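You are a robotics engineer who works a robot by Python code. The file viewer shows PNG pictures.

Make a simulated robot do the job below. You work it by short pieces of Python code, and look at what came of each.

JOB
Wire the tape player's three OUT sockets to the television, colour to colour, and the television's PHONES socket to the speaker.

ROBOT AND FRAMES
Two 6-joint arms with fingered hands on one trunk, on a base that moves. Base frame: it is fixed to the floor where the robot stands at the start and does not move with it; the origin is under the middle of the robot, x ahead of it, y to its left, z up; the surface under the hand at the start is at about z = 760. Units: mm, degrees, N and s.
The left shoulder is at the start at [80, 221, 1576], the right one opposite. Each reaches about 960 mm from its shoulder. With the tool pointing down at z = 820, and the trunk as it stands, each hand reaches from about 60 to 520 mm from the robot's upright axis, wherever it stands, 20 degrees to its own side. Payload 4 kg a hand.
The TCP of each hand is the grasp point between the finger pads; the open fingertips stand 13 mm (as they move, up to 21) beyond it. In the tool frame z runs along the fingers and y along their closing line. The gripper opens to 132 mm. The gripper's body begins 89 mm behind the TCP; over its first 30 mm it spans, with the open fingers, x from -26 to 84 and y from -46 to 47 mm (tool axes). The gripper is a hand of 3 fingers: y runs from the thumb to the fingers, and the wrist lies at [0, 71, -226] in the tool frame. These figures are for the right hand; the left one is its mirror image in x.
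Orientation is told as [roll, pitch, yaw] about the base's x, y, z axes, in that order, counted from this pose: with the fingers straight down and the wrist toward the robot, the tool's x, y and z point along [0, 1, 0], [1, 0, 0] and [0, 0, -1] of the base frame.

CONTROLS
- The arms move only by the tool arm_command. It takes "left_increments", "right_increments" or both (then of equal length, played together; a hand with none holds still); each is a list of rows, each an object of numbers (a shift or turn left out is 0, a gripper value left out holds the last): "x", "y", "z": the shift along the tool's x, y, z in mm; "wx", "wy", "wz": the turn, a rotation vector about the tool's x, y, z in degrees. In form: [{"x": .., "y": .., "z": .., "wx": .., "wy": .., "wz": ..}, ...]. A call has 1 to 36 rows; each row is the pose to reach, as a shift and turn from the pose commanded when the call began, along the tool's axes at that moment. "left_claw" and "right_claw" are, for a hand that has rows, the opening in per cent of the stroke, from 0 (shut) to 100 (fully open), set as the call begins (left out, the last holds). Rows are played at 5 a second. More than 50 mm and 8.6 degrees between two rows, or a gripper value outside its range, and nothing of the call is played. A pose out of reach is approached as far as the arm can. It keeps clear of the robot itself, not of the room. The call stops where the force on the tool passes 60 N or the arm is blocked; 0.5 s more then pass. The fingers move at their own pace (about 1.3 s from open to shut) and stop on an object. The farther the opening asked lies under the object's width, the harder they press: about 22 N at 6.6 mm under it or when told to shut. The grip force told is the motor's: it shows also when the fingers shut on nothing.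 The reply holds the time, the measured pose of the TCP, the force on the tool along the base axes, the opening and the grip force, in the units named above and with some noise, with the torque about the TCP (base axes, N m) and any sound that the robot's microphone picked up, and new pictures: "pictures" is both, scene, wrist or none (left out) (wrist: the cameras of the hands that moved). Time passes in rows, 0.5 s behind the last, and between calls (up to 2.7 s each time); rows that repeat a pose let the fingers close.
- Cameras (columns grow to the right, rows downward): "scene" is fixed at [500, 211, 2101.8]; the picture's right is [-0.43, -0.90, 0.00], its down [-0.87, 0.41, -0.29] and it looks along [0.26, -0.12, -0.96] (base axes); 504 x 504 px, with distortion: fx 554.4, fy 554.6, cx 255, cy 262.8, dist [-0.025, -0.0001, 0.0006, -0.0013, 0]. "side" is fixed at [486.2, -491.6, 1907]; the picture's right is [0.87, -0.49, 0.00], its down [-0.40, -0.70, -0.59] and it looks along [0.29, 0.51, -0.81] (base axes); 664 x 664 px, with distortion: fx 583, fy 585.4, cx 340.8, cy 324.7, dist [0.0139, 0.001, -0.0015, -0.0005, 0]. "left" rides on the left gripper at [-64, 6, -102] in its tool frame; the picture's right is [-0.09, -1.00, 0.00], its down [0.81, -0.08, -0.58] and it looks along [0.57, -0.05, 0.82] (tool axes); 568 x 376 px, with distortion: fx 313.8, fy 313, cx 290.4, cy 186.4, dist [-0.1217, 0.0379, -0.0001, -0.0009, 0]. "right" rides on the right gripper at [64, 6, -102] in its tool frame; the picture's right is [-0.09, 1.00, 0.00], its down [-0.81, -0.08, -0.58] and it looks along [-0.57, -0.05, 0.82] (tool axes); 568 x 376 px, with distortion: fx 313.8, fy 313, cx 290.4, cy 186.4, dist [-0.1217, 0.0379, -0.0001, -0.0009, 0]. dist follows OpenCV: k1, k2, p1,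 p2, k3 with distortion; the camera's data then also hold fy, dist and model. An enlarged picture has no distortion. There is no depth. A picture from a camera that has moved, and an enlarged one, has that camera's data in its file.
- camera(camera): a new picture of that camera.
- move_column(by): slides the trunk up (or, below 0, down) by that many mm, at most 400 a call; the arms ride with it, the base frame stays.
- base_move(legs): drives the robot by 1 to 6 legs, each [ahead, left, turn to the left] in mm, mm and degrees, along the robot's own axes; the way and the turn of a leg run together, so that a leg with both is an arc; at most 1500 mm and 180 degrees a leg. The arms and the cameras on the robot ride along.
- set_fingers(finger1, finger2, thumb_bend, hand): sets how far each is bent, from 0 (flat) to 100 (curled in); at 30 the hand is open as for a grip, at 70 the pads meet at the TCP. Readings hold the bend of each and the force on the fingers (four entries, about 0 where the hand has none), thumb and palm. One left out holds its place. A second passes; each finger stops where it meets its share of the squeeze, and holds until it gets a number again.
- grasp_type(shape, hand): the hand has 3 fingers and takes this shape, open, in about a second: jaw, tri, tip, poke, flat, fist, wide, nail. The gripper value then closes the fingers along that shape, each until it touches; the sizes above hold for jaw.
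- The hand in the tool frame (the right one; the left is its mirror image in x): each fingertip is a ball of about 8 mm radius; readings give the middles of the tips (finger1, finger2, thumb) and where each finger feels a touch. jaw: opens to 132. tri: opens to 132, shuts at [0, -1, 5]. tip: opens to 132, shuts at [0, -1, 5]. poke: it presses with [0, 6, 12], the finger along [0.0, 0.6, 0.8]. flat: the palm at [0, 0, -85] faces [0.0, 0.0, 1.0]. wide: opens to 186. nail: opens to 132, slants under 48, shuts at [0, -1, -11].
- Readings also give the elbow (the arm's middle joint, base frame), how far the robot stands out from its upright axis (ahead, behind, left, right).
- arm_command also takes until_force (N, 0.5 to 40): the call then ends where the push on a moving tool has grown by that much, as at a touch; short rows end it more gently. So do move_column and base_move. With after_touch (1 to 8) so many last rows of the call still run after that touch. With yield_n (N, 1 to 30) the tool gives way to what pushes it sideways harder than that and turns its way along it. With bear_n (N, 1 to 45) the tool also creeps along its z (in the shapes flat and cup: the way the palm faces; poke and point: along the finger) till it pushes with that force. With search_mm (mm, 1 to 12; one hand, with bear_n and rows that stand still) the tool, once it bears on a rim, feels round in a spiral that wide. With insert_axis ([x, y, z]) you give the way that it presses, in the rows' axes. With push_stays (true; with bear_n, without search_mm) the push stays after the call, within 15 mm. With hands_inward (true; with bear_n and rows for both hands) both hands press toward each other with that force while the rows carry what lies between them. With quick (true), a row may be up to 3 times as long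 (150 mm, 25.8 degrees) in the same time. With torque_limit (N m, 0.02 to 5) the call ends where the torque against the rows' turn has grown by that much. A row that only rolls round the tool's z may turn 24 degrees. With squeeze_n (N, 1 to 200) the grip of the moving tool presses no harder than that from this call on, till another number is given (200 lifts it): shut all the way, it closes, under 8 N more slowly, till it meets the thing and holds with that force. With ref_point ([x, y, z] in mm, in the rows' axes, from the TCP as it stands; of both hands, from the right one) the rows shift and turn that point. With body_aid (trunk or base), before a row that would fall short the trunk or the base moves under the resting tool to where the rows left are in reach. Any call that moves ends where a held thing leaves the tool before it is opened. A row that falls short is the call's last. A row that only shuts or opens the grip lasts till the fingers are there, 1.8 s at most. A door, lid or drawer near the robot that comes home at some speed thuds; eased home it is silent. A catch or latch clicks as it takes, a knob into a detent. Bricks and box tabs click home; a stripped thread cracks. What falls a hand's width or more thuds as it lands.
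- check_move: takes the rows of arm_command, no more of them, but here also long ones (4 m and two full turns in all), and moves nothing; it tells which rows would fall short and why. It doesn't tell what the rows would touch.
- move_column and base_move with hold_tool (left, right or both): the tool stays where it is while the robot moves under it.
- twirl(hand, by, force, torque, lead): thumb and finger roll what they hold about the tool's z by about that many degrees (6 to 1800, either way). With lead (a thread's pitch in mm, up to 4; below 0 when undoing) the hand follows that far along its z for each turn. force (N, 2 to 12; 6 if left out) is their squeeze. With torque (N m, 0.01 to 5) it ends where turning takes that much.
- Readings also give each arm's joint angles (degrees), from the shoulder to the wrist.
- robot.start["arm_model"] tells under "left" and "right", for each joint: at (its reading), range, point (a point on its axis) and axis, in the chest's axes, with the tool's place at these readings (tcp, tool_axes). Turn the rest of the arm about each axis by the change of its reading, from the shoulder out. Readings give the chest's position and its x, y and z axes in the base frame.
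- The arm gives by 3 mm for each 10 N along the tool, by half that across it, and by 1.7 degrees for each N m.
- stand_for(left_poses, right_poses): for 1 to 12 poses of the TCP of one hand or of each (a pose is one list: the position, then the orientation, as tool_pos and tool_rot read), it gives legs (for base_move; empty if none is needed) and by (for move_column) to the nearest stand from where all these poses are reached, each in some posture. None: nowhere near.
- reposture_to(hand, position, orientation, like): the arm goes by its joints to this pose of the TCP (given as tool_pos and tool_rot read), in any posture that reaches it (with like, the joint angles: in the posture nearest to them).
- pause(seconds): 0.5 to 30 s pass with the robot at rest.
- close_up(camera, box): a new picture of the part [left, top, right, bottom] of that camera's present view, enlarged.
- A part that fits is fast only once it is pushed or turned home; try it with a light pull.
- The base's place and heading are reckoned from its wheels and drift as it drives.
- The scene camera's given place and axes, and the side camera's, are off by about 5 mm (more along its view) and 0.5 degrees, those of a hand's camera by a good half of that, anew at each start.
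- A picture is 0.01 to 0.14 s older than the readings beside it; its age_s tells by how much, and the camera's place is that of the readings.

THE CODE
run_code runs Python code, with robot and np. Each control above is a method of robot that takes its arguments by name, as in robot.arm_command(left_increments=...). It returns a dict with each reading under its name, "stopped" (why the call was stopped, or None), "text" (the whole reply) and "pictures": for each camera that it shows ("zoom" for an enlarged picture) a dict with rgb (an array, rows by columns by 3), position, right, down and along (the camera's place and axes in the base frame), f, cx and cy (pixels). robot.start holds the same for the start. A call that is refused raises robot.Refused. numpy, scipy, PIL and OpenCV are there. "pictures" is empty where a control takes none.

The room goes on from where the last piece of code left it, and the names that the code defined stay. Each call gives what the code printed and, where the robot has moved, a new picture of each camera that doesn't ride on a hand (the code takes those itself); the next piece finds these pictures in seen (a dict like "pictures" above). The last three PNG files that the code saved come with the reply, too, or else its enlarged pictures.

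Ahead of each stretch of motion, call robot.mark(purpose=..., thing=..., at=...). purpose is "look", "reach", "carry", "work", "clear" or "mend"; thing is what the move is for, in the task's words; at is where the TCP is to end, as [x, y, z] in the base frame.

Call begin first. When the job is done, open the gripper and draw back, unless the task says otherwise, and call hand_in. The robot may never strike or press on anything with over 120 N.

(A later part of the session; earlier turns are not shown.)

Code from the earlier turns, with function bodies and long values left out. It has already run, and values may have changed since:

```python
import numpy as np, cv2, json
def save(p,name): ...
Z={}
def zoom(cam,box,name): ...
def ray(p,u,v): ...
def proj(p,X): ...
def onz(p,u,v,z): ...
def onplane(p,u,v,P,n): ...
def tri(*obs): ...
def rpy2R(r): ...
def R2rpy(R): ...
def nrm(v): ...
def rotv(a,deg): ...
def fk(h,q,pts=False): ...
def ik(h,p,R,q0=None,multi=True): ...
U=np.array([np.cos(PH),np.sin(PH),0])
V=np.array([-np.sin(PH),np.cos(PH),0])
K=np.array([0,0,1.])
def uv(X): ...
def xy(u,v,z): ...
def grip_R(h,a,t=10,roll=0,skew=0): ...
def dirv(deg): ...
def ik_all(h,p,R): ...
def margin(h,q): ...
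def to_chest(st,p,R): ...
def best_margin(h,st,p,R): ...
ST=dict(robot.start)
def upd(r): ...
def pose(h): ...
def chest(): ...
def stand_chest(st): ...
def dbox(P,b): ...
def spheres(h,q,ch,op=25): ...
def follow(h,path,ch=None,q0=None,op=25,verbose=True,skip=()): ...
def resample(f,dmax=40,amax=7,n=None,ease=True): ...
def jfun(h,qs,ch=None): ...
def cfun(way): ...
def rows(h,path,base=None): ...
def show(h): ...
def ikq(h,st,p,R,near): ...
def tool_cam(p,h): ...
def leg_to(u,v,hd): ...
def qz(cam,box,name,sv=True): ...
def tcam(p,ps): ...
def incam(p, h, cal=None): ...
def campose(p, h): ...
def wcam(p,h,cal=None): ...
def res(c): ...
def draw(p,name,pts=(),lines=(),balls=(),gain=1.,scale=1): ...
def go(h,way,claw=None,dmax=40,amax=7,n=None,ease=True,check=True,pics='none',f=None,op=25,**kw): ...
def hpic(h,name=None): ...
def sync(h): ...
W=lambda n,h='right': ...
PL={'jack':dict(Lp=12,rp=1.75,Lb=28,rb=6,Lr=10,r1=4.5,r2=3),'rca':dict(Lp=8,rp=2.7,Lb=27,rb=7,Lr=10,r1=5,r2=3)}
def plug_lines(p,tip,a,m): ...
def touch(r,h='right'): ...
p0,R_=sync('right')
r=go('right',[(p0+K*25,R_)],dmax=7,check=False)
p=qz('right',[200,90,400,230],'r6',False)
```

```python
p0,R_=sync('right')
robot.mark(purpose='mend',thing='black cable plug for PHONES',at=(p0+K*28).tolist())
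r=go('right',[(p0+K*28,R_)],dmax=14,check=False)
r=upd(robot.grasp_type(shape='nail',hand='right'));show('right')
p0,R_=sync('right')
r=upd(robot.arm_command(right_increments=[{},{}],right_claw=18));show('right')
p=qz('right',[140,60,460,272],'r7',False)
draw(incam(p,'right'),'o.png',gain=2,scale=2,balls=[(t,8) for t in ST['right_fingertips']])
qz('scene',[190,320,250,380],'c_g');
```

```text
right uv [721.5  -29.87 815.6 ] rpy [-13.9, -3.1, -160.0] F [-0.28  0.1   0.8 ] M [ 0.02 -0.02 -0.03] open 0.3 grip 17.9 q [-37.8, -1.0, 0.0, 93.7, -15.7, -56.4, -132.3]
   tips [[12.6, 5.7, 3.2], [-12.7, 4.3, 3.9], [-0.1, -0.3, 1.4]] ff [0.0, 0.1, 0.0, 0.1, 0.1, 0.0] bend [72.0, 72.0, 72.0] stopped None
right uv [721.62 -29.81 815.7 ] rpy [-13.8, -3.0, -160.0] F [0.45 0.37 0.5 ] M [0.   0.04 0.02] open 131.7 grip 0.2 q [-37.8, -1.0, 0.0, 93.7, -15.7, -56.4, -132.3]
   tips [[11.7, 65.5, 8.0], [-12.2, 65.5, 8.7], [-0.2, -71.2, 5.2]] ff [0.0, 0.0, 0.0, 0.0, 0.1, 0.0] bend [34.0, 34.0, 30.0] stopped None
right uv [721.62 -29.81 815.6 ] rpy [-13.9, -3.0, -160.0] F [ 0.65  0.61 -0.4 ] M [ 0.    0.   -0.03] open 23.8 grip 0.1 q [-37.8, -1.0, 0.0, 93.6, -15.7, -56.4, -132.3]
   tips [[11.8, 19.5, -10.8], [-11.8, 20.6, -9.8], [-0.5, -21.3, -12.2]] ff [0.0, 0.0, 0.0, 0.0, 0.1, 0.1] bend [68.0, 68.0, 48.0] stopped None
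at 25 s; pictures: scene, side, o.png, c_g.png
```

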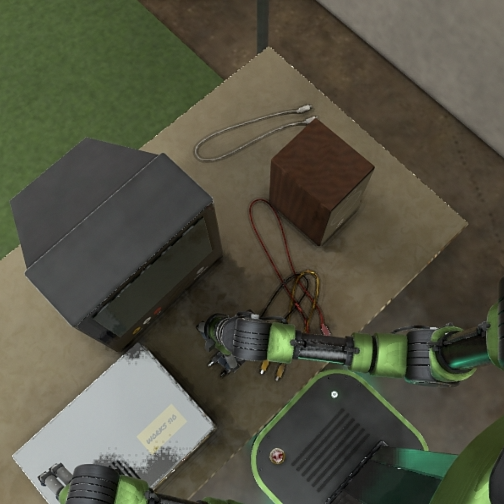

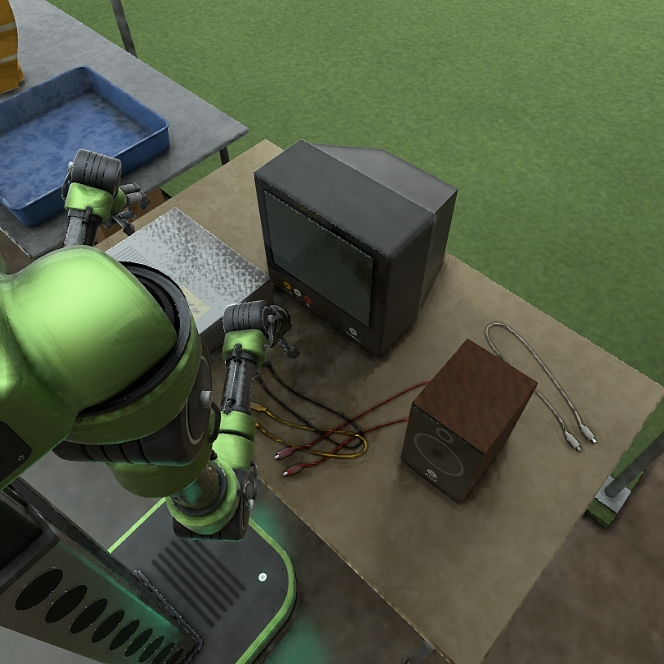

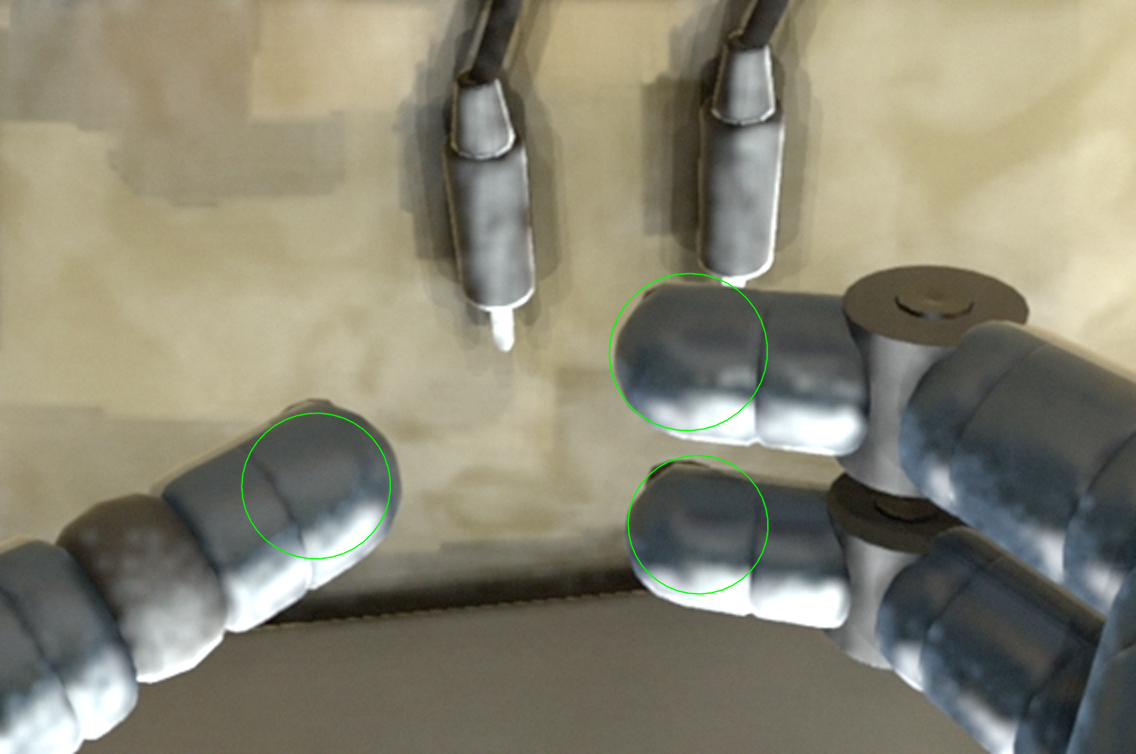

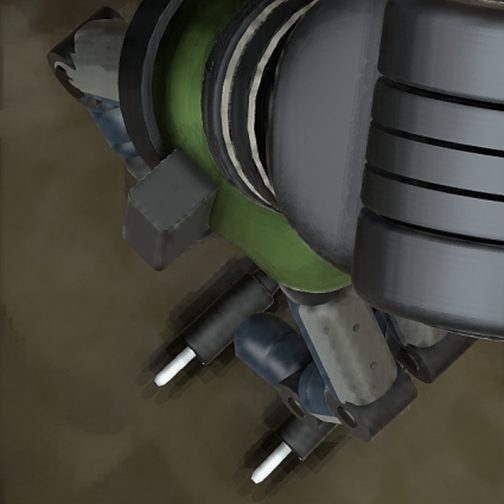

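```python
w=W('r7');tip=onz(w,252,175,766.3);rear=onz(w,240,38,766.3);print(uv(tip),uv(rear))
a=nrm(tip-rear);print(np.degrees(np.arctan2(a@V,a@U)))
Rg=grip_R('right',a,8,3)
ft=np.array([-12,0,-10.5])   # front finger's plane, on the closing centre
Pg=tip-a*(14+9.7)-Rg@ft+U*1.0;Pg[2]=775
print(uv(Pg))
robot.mark(purpose='reach',thing='black cable plug for PHONES',at=[float(Pg[0]),float(Pg[1]),762.])
sync('right');go('right',[(Pg,Rg)],dmax=15,claw=16,check=False)
p0,R_=sync('right')
r=go('right',[(np.r_[Pg[:2],752.],Rg)],dmax=3,ease=False,until_force=2,check=False);touch(r)
print(uv(sync('right')[0]))
p=qz('right',[190,110,410,256],'r8',False)
draw(incam(p,'right'),'o.png',gain=2,scale=2)
```

```text
[723.46   6.38 766.3 ] [721.12 -45.15 766.3 ]
87.40239807156405
[722.28 -27.68 775.  ]
right uv [721.77 -27.95 777.4 ] rpy [-8.1, -3.1, -162.3] F [-1.26  0.35  1.  ] M [0.03 0.01 0.  ] open 20.9 grip 0.0 q [-40.8, 2.3, 0.0, 84.1, -23.8, -55.8, -125.5]
   tips [[12.0, 18.8, -10.6], [-12.5, 18.9, -11.6], [-0.6, -19.2, -11.7]] ff [0.0, 0.0, 0.0, 0.0, 0.0, 0.1] bend [69.0, 69.0, 48.0] stopped None
right uv [721.57 -27.02 759.9 ] rpy [-8.3, -3.0, -162.9] F [1.09 0.67 0.2 ] M [-0.01 -0.01  0.  ] open 20.9 grip 0.0 q [-40.8, 2.9, 0.0, 80.8, -24.8, -53.5, -123.6]
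   tips [[12.0, 18.8, -10.6], [-12.5, 18.9, -11.6], [-0.6, -19.2, -11.7]] ff [0.2, 0.1, 0.0, 0.1, 0.0, 0.0] bend [69.0, 69.0, 48.0] stopped stopped in row 8 (right hand): the force on the tool changed by as much as was asked; the commanded pose now lies on the row's line, as far along as the tool got
clock: 28.7
left_tool_pos: [559.8, 599.9, 987.4]
left_tool_rot: [31.6, -32.1, -1.6]
left_force: [0.4, 0.0, 0.0]
left_moment: [0.0, 0.0, 0.04]
left_opening: 27.1
left_finger_force: 0.0
left_shape: jaw
left_bend: [62.0, 62.0, 62.0]
left_finger forces: [0.0, 0.0, 0.0, 0.1, 0.1, 0.1]
left_fingertips: [[-12.4, 21.5, 5.6], [11.9, 20.5, 4.6], [0.2, -22.2, 4.3]]
left_joint angles: [27.8, -5.3, 0.0, 123.8, -25.2, -105.7, -40.2]
left_elbow: [298.7, 245.8, 1060.2]
right_tool_pos: [687.3, 221.4, 759.9]
right_tool_rot: [-8.3, -3.0, -162.9]
right_force: [0.8, 1.0, 0.2]
right_moment: [-0.01, -0.01, 0.0]
right_opening: 20.9
right_finger_force: 0.0
right_shape: nail
right_bend: [69.0, 69.0, 48.0]
right_finger forces: [0.2, 0.1, 0.0, 0.1, 0.0, 0.0]
right_fingertips: [[12.0, 18.8, -10.6], [-12.5, 18.9, -11.6], [-0.6, -19.2, -11.7]]
right_touch: [[9.2, 38.6, -8.9], -, -]
right_joint angles: [-40.8, 2.9, 0.0, 80.8, -24.8, -53.5, -123.6]
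right_elbow: [473.4, -122.3, 1063.5]
right joints allow a turn about the tool's z of: [310.0, -30.0]
trunk travel left (down, up): [-689.0, 151.0]
robot x, y, heading: [296.0, 10.5, 20.0]
stands out: [517.0, 290.0, 488.0, 321.0]
chest position: [299.8, 10.8, 1435.6]
chest axes: [[0.9392, 0.3433, -0.0017], [-0.3434, 0.9392, -0.0009], [0.0013, 0.0015, 1.0]]
stopped in row 8 (right hand): the force on the tool changed by as much as was asked; the commanded pose now lies on the row's line, as far along as the tool got
['right_touch: [[9.2, 38.6, -8.9], -, -]']
[721.22 -27.12 759.99]
at 29 s; pictures: scene, side, o.png
```

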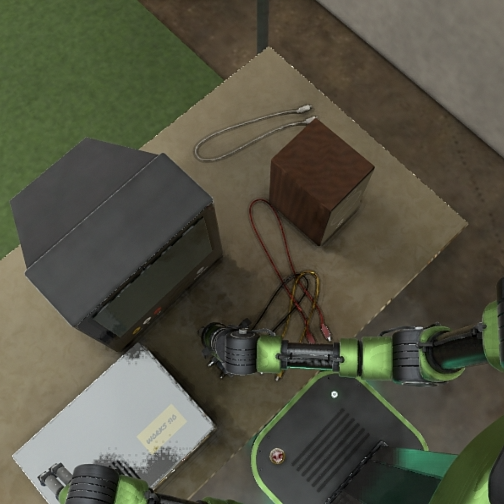

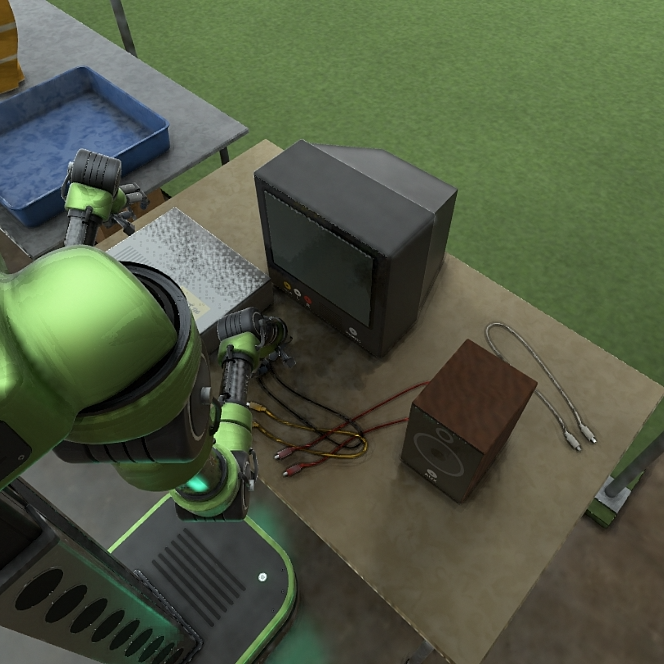

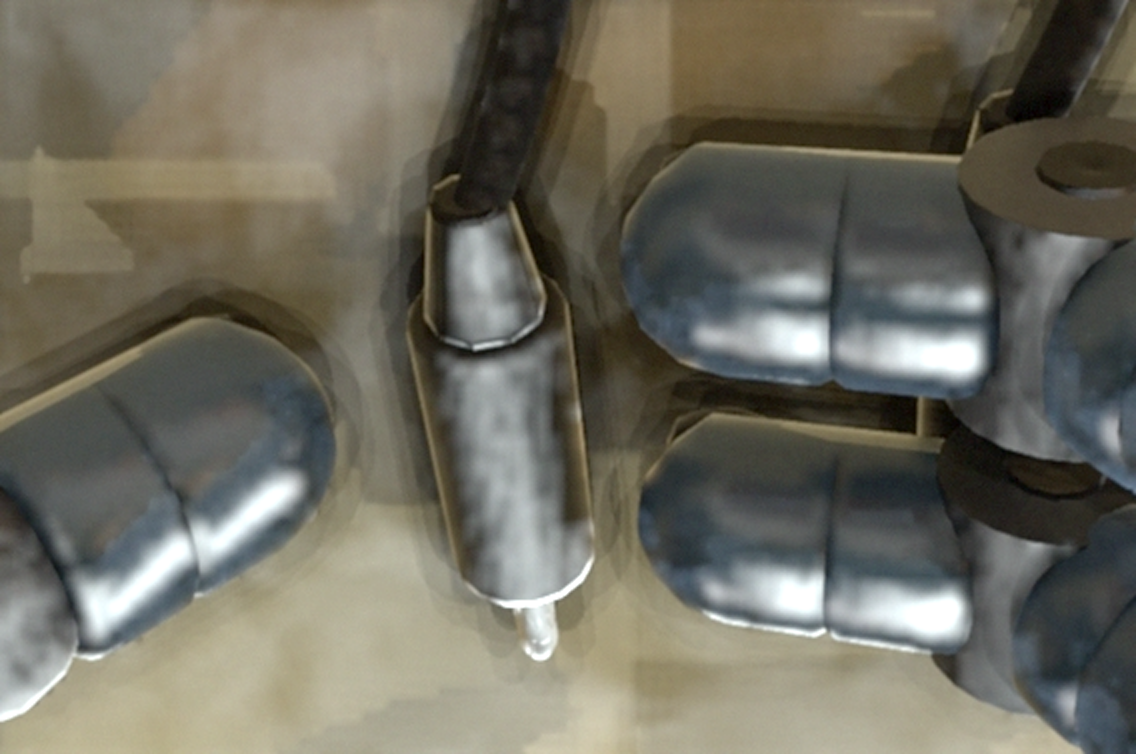

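```python
r=upd(robot.arm_command(right_increments=[{},{},{}],bear_n=3));show('right');touch(r)
r=upd(robot.arm_command(right_increments=[{},{},{},{},{}],right_claw=0,squeeze_n=5,bear_n=3));show('right');touch(r)
print(uv(sync('right')[0]))
p=qz('right',[190,110,410,256],'r9',False)
draw(incam(p,'right'),'o.png',gain=2,scale=2)
```

```text
right uv [720.68 -26.27 761.5 ] rpy [-8.1, -3.0, -162.6] F [ 1.   -0.47  2.3 ] M [-0.02  0.15  0.07] open 20.9 grip 0.1 q [-40.9, 3.0, 0.0, 80.6, -24.8, -53.4, -123.5]
   tips [[12.0, 17.9, -10.5], [-12.5, 18.9, -11.6], [-0.6, -19.2, -11.7]] ff [3.3, 0.0, 0.0, 0.0, 0.0, 0.0] bend [69.0, 69.0, 48.0] stopped None
['left_mean force: [-0.11, -0.13, -0.22]', 'right_mean force: [0.36, -0.83, 1.53]', 'right_touch: [[10.7, 36.0, -8.6], -, -]']
right uv [720.92 -26.47 761.7 ] rpy [-8.1, -3.0, -162.6] F [ 0.34 -1.4   1.7 ] M [-0.03  0.09  0.07] open 5.1 grip 4.9 q [-40.8, 3.0, 0.0, 80.7, -24.7, -53.5, -123.7]
   tips [[12.1, 10.3, -12.0], [-12.1, 11.0, -11.4], [-0.1, -9.4, -13.7]] ff [4.0, 2.6, 0.1, 0.0, 4.3, 0.1] bend [74.0, 73.0, 57.0] stopped None
['left_mean force: [-0.01, 0.22, -0.06]', 'right_mean force: [0.21, -0.29, 2.89]', 'right_touch: [[11.0, 33.6, -7.7], [-7.7, 4.9, -3.8], [0.6, -4.6, -8.1]]']
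[721.29 -26.82 760.12]
at 31 s; pictures: scene, side, o.png
```

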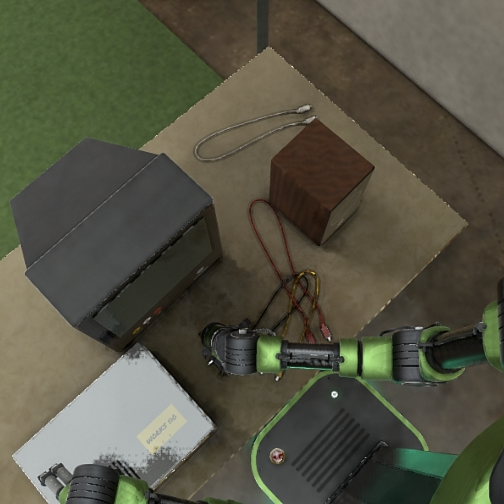

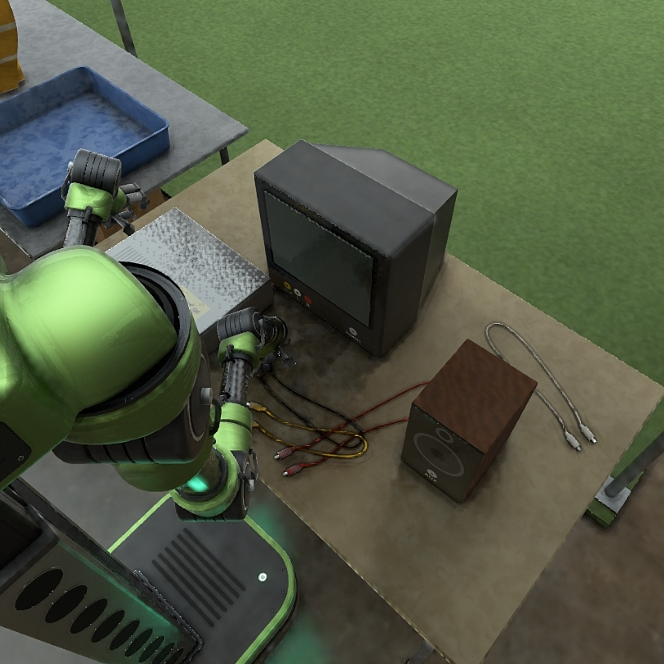

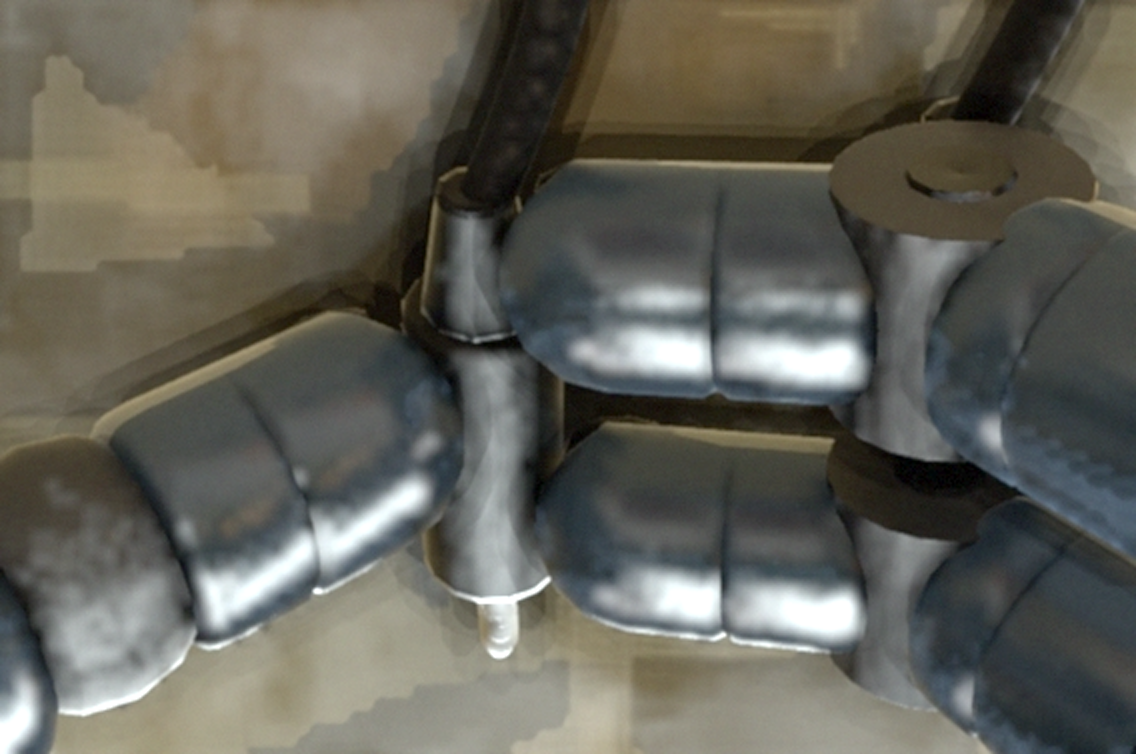

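```python
p0,R_=sync('right')
Rg=grip_R('right',a,8,7);side=nrm(np.cross(a,K))
robot.mark(purpose='mend',thing='black cable plug for PHONES',at=(p0+side*14).tolist())
r=go('right',[(p0+K*.5+side*2,Rg),(p0+K*.5+side*15,Rg)],dmax=5,claw=13,check=False);touch(r)
r=upd(robot.arm_command(right_increments=[{},{},{}],bear_n=3));show('right');touch(r)
print(uv(sync('right')[0]))
p=qz('right',[190,110,410,256],'r10',False)
draw(incam(p,'right'),'o.png',gain=2,scale=2)
```

```text
right uv [734.65 -26.78 761.2 ] rpy [-7.9, -6.6, -162.7] F [-0.57 -0.11  0.9 ] M [ 0.   -0.02 -0.05] open 16.0 grip 0.1 q [-38.3, 6.3, 0.0, 77.3, -20.1, -55.0, -128.3]
   tips [[12.2, 16.2, -12.1], [-12.3, 17.1, -9.5], [0.2, -17.0, -11.9]] ff [0.0, 0.0, 0.1, 0.0, 0.5, 0.1] bend [71.0, 70.0, 50.0] stopped None
['right_touch: [-, -, [4.8, -14.9, -1.1]]']
right uv [735.7  -27.38 759.5 ] rpy [-8.1, -6.7, -162.7] F [0.09 0.82 1.9 ] M [-0.02 -0.02 -0.01] open 17.1 grip 0.1 q [-38.3, 6.4, 0.0, 77.1, -20.2, -54.7, -128.1]
   tips [[12.2, 16.2, -12.1], [-12.3, 16.4, -10.6], [0.1, -17.1, -13.0]] ff [0.0, 0.1, 0.0, 0.0, 2.2, 0.1] bend [71.0, 70.0, 50.0] stopped None
['left_mean force: [0.44, 0.32, -0.11]', 'right_mean force: [-0.2, -0.17, 1.51]', 'right_touch: [-, -, [4.5, -14.3, -2.0]]']
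[735.62 -26.92 759.65]
at 34 s; pictures: scene, side, o.png
```

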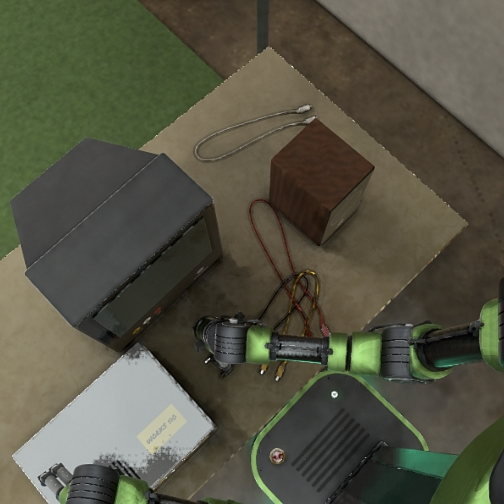

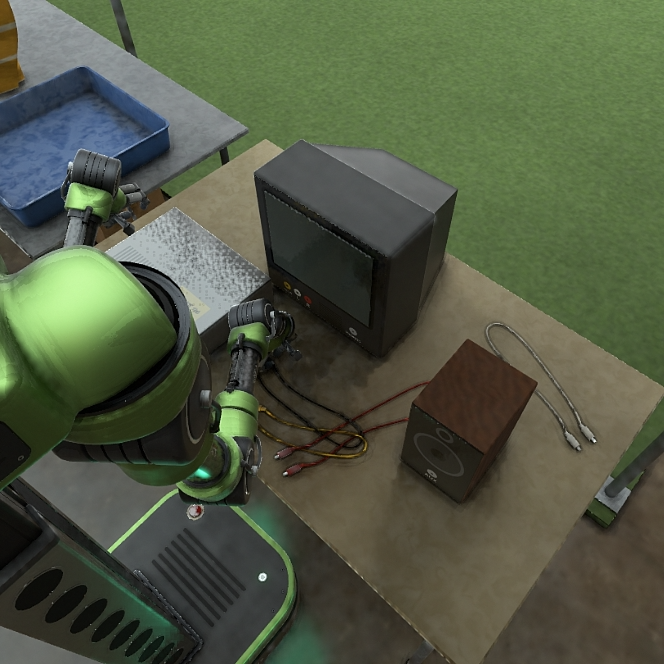

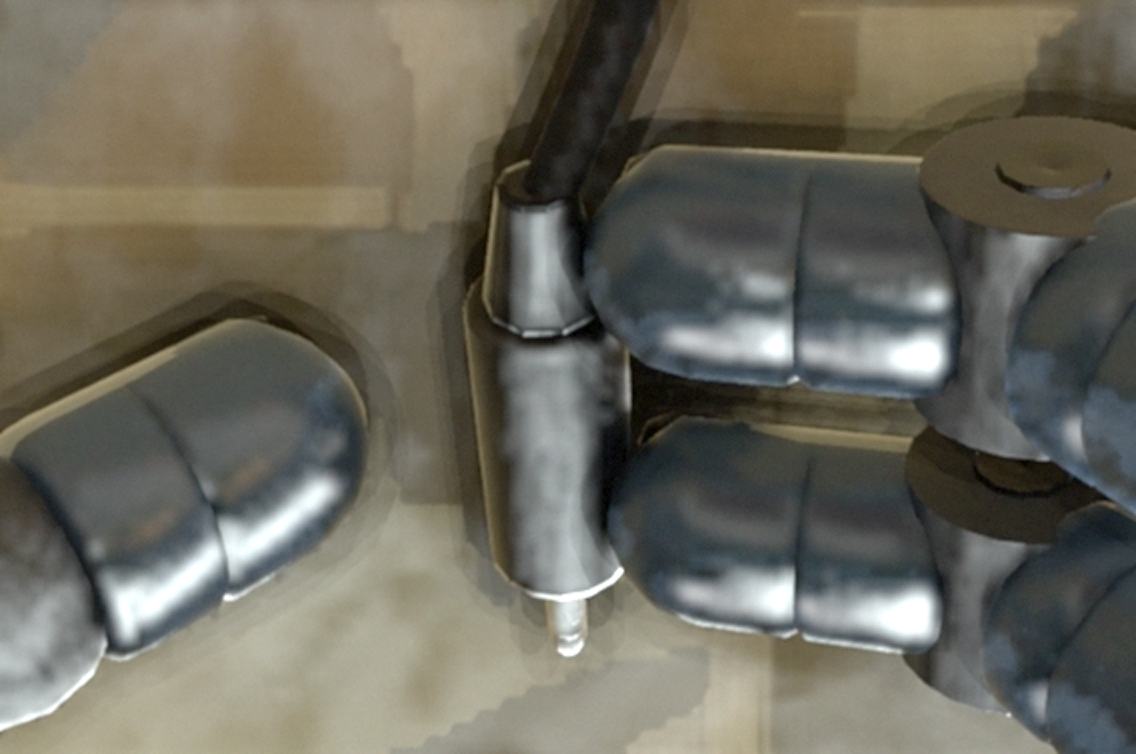

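```python
tc=incam(Z['r10'],'right')
for n,(x,y,xx) in {'DIP1':(526,88,21.5),'DIP2':(511,235,-2.5)}.items(): print(n,onplane(tc,x,y,[xx,0,0],np.array([1.,0,0])))
r=upd(robot.arm_command(right_increments=[{},{},{},{},{}],right_claw=0,squeeze_n=6,bear_n=3));show('right');touch(r)
print(uv(sync('right')[0]))
p=qz('right',[190,110,410,256],'r11',False)
draw(incam(p,'right'),'o.png',gain=2,scale=2)
```

```text
DIP1 [ 21.5   36.03 -21.95]
DIP2 [ -2.5   37.12 -19.5 ]
right uv [735.67 -27.47 759.1 ] rpy [-7.9, -6.7, -162.8] F [-0.51 -0.24  4.  ] M [-0.03  0.03 -0.02] open 3.8 grip 6.5 q [-38.2, 6.4, 0.0, 76.9, -20.2, -54.6, -128.2]
   tips [[11.9, 10.4, -10.3], [-12.4, 10.4, -10.4], [-1.0, -10.7, -11.8]] ff [2.9, 4.0, 0.0, 0.1, 6.1, 0.0] bend [73.0, 73.0, 57.0] stopped None
['left_mean force: [-0.12, -0.22, -0.29]', 'right_mean force: [-0.52, -0.33, 2.3]', 'right_touch: [[10.7, 3.9, -7.8], [-9.0, 4.7, -4.2], [0.3, -5.8, -8.8]]']
[735.63 -27.   759.18]
at 35 s; pictures: scene, side, o.png
```

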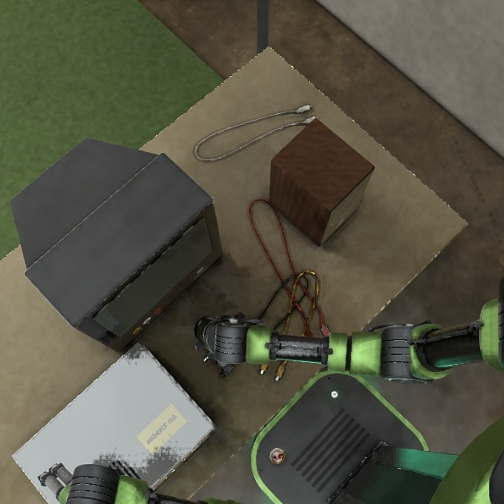

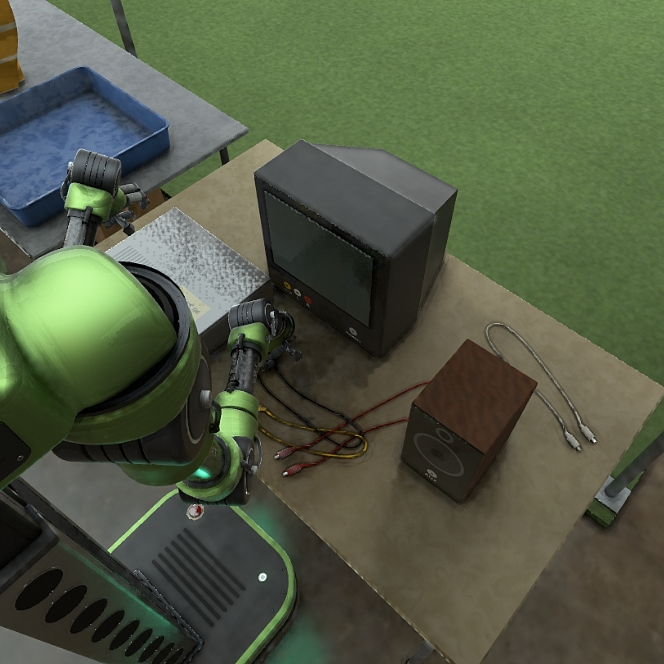

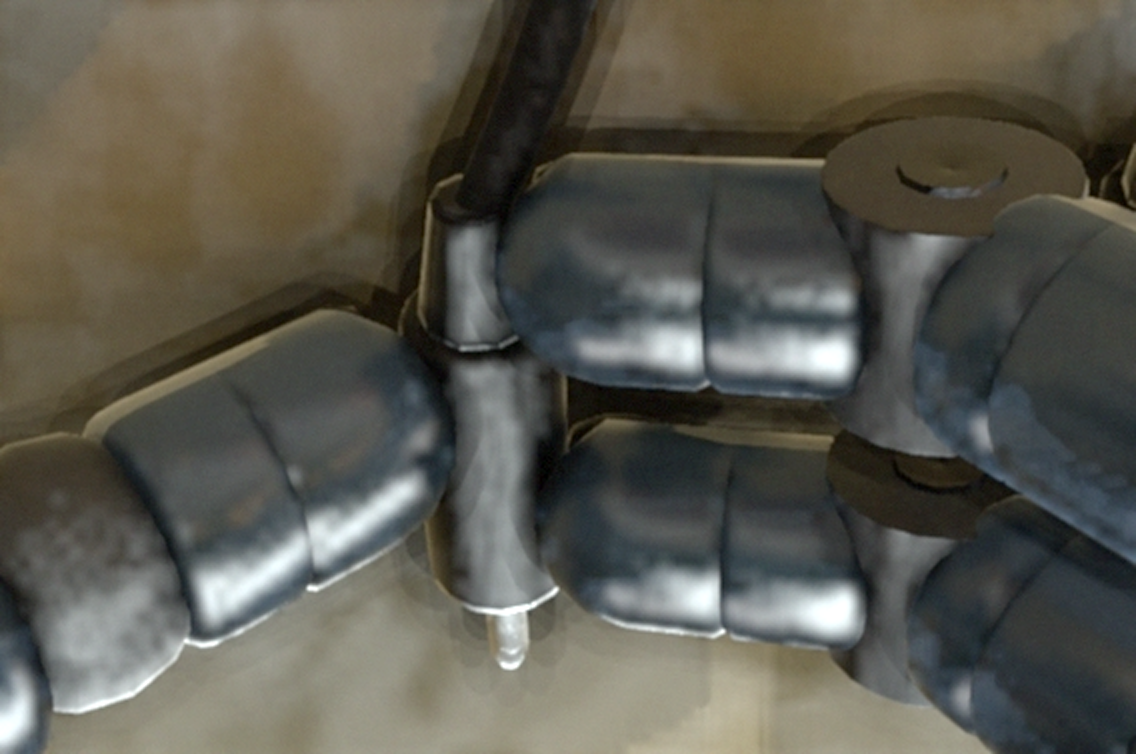

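```python
p0,R_=sync('right')
robot.mark(purpose='carry',thing='black cable plug to PHONES',at=xy(875,-140,808).tolist())
r=go('right',[(p0+K*28,R_)],dmax=8,check=False);touch(r)
print(uv(sync('right')[0]))
p=qz('right',[190,110,410,256],'r12',False)
draw(incam(p,'right'),'o.png',gain=2,scale=2)
qz('scene',[190,330,240,380],'c_g');
```

```text
right uv [734.77 -27.03 773.7 ] rpy [-7.9, -6.7, -162.8] F [-0.05  0.44  0.4 ] M [-0.02  0.03  0.01] open 0.0 grip 6.1 q [-38.2, 5.9, 0.0, 79.9, -19.5, -57.0, -129.2]
   tips [[11.7, 4.8, -12.8], [-12.0, 4.7, -11.8], [0.4, -4.9, -14.2]] ff [0.0, 0.0, 0.1, 0.1, 0.0, 0.0] bend [76.0, 76.0, 60.0] stopped stopped in row 5 (right hand): the held thing left the tool; the commanded pose is now the measured one
clock: 36.7
left_tool_pos: [559.7, 599.8, 987.5]
left_tool_rot: [31.7, -32.1, -1.6]
left_force: [0.2, 1.2, -0.6]
left_moment: [0.01, 0.02, 0.05]
left_opening: 27.1
left_finger_force: 0.1
left_shape: jaw
left_bend: [62.0, 62.0, 62.0]
left_finger forces: [0.0, 0.0, 0.0, 0.1, 0.0, 0.1]
left_fingertips: [[-12.4, 21.5, 5.6], [11.9, 20.5, 4.6], [0.2, -22.2, 4.3]]
left_joint angles: [27.8, -5.3, 0.0, 123.8, -25.2, -105.7, -40.2]
left_elbow: [299.1, 247.7, 1056.8]
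right_tool_pos: [699.7, 225.9, 773.7]
right_tool_rot: [-7.9, -6.7, -162.8]
right_force: [-0.2, 0.4, 0.4]
right_moment: [-0.03, 0.02, 0.01]
right_opening: 0.0
right_finger_force: 6.1
right_shape: nail
right_bend: [76.0, 76.0, 60.0]
right_finger forces: [0.0, 0.0, 0.1, 0.1, 0.0, 0.0]
right_fingertips: [[11.7, 4.8, -12.8], [-12.0, 4.7, -11.8], [0.4, -4.9, -14.2]]
right_joint angles: [-38.2, 5.9, 0.0, 79.9, -19.5, -57.0, -129.2]
right_elbow: [488.9, -105.2, 1066.9]
right joints allow a turn about the tool's z of: [320.0, -30.0]
trunk travel left (down, up): [-689.0, 151.0]
robot x, y, heading: [296.0, 10.5, 20.0]
stands out: [525.0, 290.0, 488.0, 320.0]
chest position: [298.9, 10.4, 1436.8]
chest axes: [[0.9392, 0.3433, -0.0017], [-0.3433, 0.9392, -0.0009], [0.0013, 0.0014, 1.0]]
stopped in row 5 (right hand): the held thing left the tool; the commanded pose is now the measured one
[]
[735.51 -27.76 772.75]
at 37 s; pictures: scene, side, o.png, c_g.png
```

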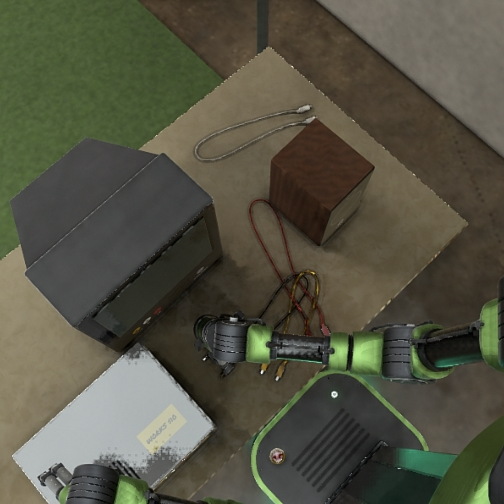

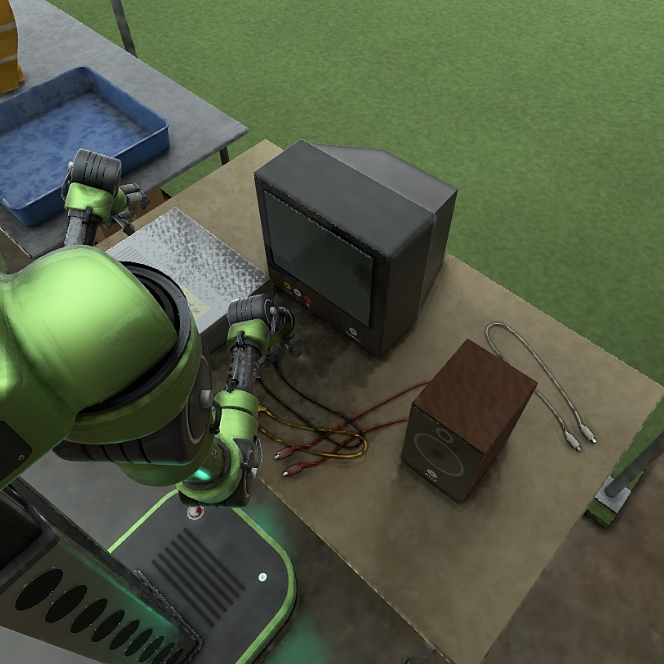

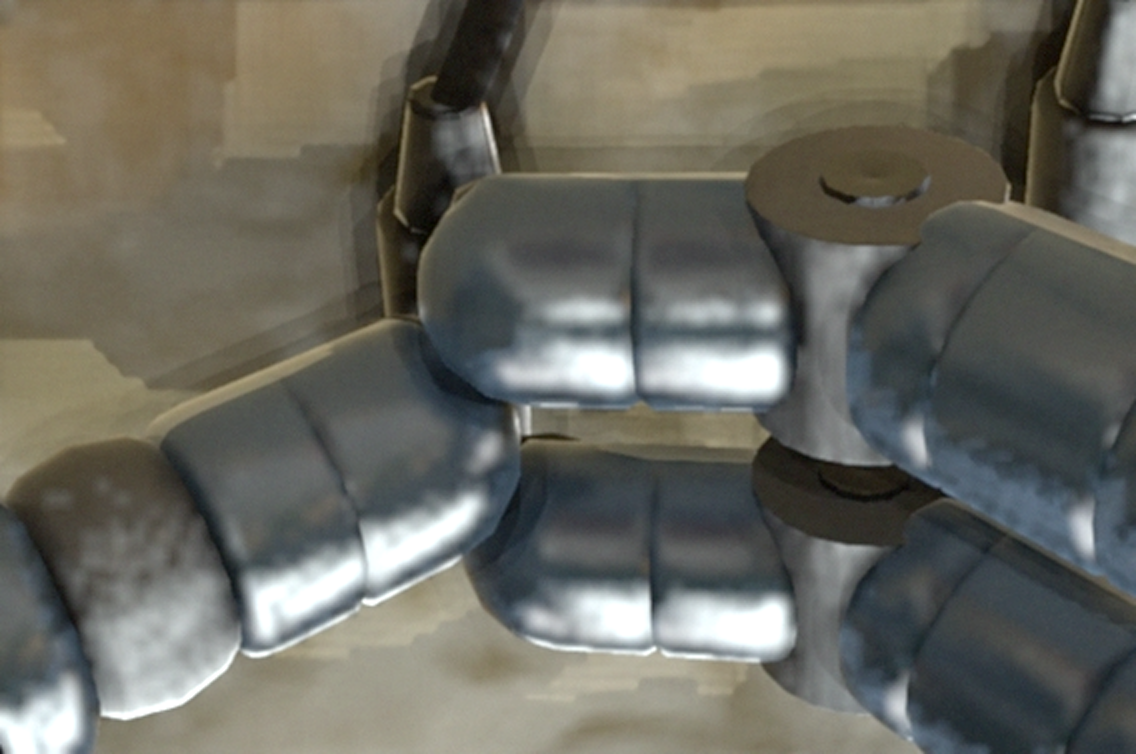

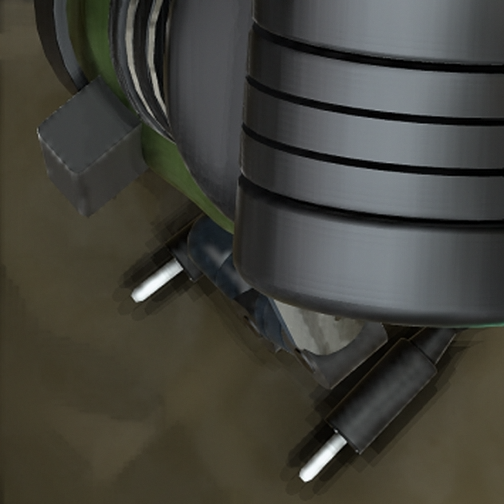

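```python
p0,R_=sync('right')
Rg=grip_R('right',a,1,1.5)
robot.mark(purpose='mend',thing='black cable plug for PHONES',at=(p0-K*13).tolist())
r=go('right',[(p0+K*2+a*1.5,Rg)],amax=4,claw=14,check=False)
print(uv(sync('right')[0]))
p=qz('right',[190,70,410,216],'r13',False)
draw(incam(p,'right'),'o.png',gain=2,scale=2)
```

```text
right uv [736.41 -26.04 777.8 ] rpy [-1.3, -1.4, -162.7] F [ 0.58 -0.74  0.4 ] M [-0.02 -0.02 -0.02] open 17.5 grip 0.1 q [-42.9, 6.6, 0.0, 79.1, -30.3, -59.5, -124.4]
   tips [[12.1, 16.4, -10.5], [-12.5, 17.7, -11.3], [-0.3, -18.2, -12.7]] ff [0.0, 0.0, 0.0, 0.1, 0.0, 0.0] bend [70.0, 70.0, 50.0] stopped None
[737.88 -26.55 776.05]
at 38 s; pictures: scene, side, o.png
```

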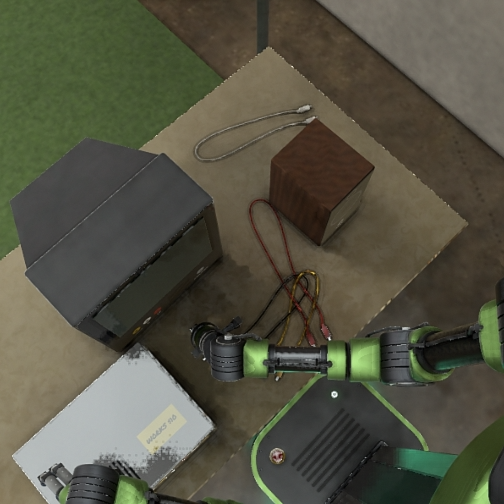

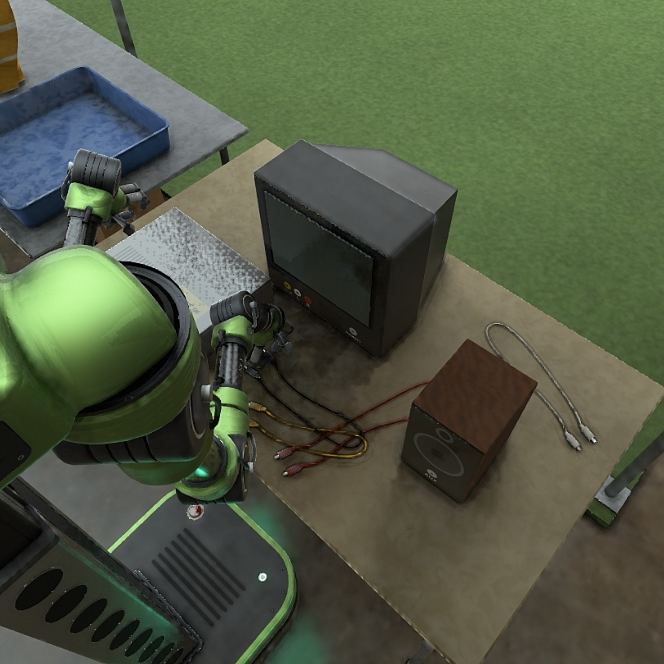

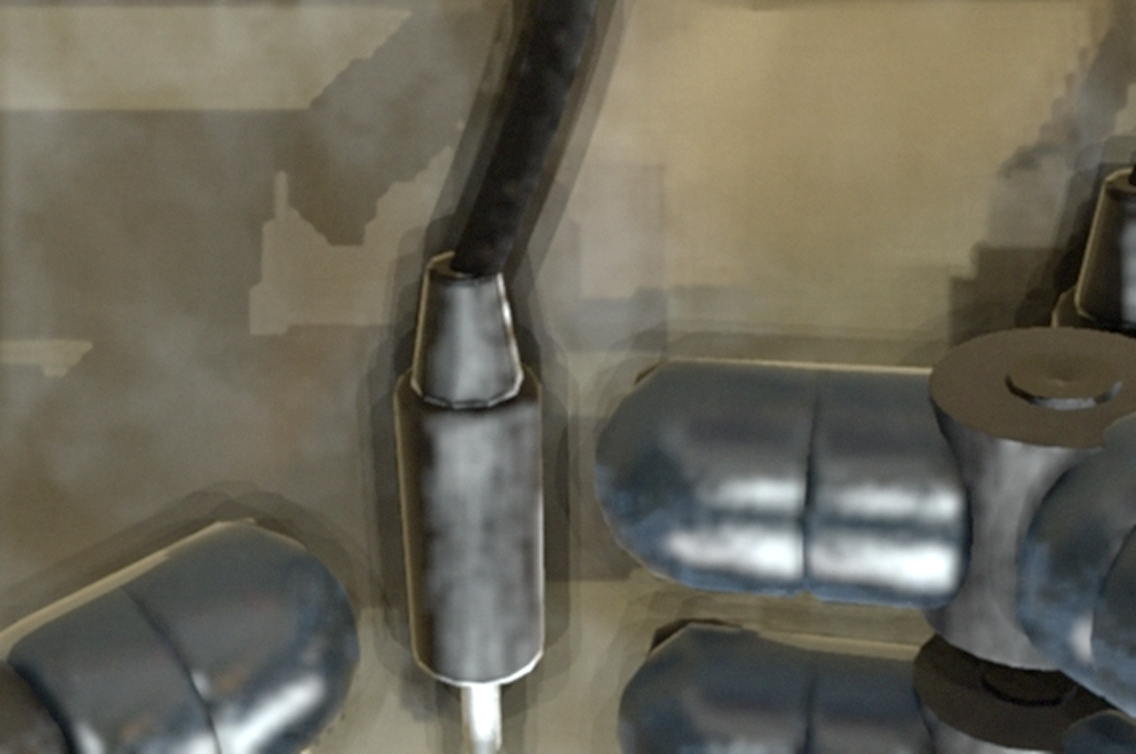

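```python
PL['jack']=dict(Lp=14,rp=1.75,Lb=28,rb=5.8,Lr=10,r1=4.5,r2=3)
w=W('r13');rear=onz(w,233,133,765.5);ftop=onz(w,239,342.5,771.3);ftop[2]=765.5;print(uv(rear),uv(ftop),np.linalg.norm(ftop-rear))
a=nrm(ftop-rear);print(np.degrees(np.arctan2(a@V,a@U)))
draw(w,'o.png',lines=plug_lines(w,ftop+a*14,a,PL['jack']),gain=2,scale=2)
Rg=grip_R('right',a,1,1.5);Pg=ftop-a*7.5-Rg@np.array([-12,0,-11]);print(uv(Pg))
robot.mark(purpose='reach',thing='black cable plug for PHONES',at=[float(Pg[0]),float(Pg[1]),759.])
r=go('right',[(np.r_[Pg[:2],770.],Rg),(np.r_[Pg[:2],750.],Rg)],dmax=3,ease=False,until_force=2,check=False);touch(r)
r=upd(robot.arm_command(right_increments=[{},{},{}],bear_n=4));show('right');touch(r)
print(uv(sync('right')[0]))
p=qz('right',[190,110,410,256],'r14',False)
draw(incam(p,'right'),'o2.png',gain=2,scale=2)
```

```text
[736.62 -44.9  765.5 ] [741.31  -7.68 765.5 ] 37.51737041862385
82.81036869313253
[738.6 -26.8 754.3]
right uv [736.44 -25.94 760.2 ] rpy [-1.0, -1.5, -167.6] F [ 1.29 -0.26  0.4 ] M [-0.01 -0.03 -0.01] open 18.3 grip 0.2 q [-43.5, 8.1, 0.0, 74.3, -33.4, -59.9, -117.1]
   tips [[12.1, 16.4, -10.5], [-12.5, 17.7, -11.3], [-0.3, -18.2, -12.7]] ff [0.1, 0.0, 0.0, 0.0, 0.0, 0.1] bend [70.0, 70.0, 49.0] stopped stopped in row 8 (right hand): the force on the tool changed by as much as was asked; the commanded pose now lies on the row's line, as far along as the tool got
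clock: 39.9
left_tool_pos: [559.6, 599.9, 987.4]
left_tool_rot: [31.6, -32.1, -1.6]
left_force: [0.4, -0.6, -0.1]
left_moment: [0.0, -0.01, 0.04]
left_opening: 27.1
left_finger_force: 0.1
left_shape: jaw
left_bend: [62.0, 62.0, 62.0]
left_finger forces: [0.0, 0.0, 0.1, 0.0, 0.0, 0.1]
left_fingertips: [[-12.4, 21.5, 5.6], [11.9, 20.5, 4.6], [0.2, -22.2, 4.3]]
left_joint angles: [27.8, -5.3, 0.0, 123.8, -25.2, -105.7, -40.2]
left_elbow: [298.6, 245.7, 1060.6]
right_tool_pos: [700.9, 227.5, 760.2]
right_tool_rot: [-1.0, -1.5, -167.6]
right_force: [1.3, 0.2, 0.4]
right_moment: [0.0, -0.03, -0.01]
right_opening: 18.3
right_finger_force: 0.2
right_shape: nail
right_bend: [70.0, 70.0, 49.0]
right_finger forces: [0.1, 0.0, 0.0, 0.0, 0.0, 0.1]
right_fingertips: [[12.1, 16.4, -10.5], [-12.5, 17.7, -11.3], [-0.3, -18.2, -12.7]]
right_joint angles: [-43.5, 8.1, 0.0, 74.3, -33.4, -59.9, -117.1]
right_elbow: [490.4, -91.1, 1070.8]
right joints allow a turn about the tool's z of: [310.0, -40.0]
trunk travel left (down, up): [-689.0, 151.0]
robot x, y, heading: [296.0, 10.5, 20.0]
stands out: [531.0, 290.0, 488.0, 321.0]
chest position: [298.8, 10.5, 1436.7]
chest axes: [[0.9392, 0.3434, -0.0017], [-0.3434, 0.9392, -0.001], [0.0012, 0.0015, 1.0]]
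stopped in row 8 (right hand): the force on the tool changed by as much as was asked; the commanded pose now lies on the row's line, as far along as the tool got
[]
right uv [736.66 -25.92 758.7 ] rpy [-1.1, -1.3, -167.6] F [ 1.23 -0.13  4.1 ] M [-0.05 -0.07 -0.01] open 18.9 grip 0.0 q [-43.6, 8.2, 0.0, 73.9, -33.8, -59.6, -116.7]
   tips [[12.1, 16.4, -10.5], [-12.5, 17.7, -11.3], [0.1, -17.6, -12.9]] ff [0.0, 0.1, 0.1, 0.0, 3.8, 0.1] bend [70.0, 70.0, 49.0] stopped None
['left_mean force: [0.12, 0.31, 0.03]', 'right_mean force: [0.93, -0.52, 2.75]', 'right_touch: [-, -, [5.9, -15.9, -2.8]]']
[737.26 -25.5  757.18]
at 41 s; pictures: scene, side, o.png, o2.png
```

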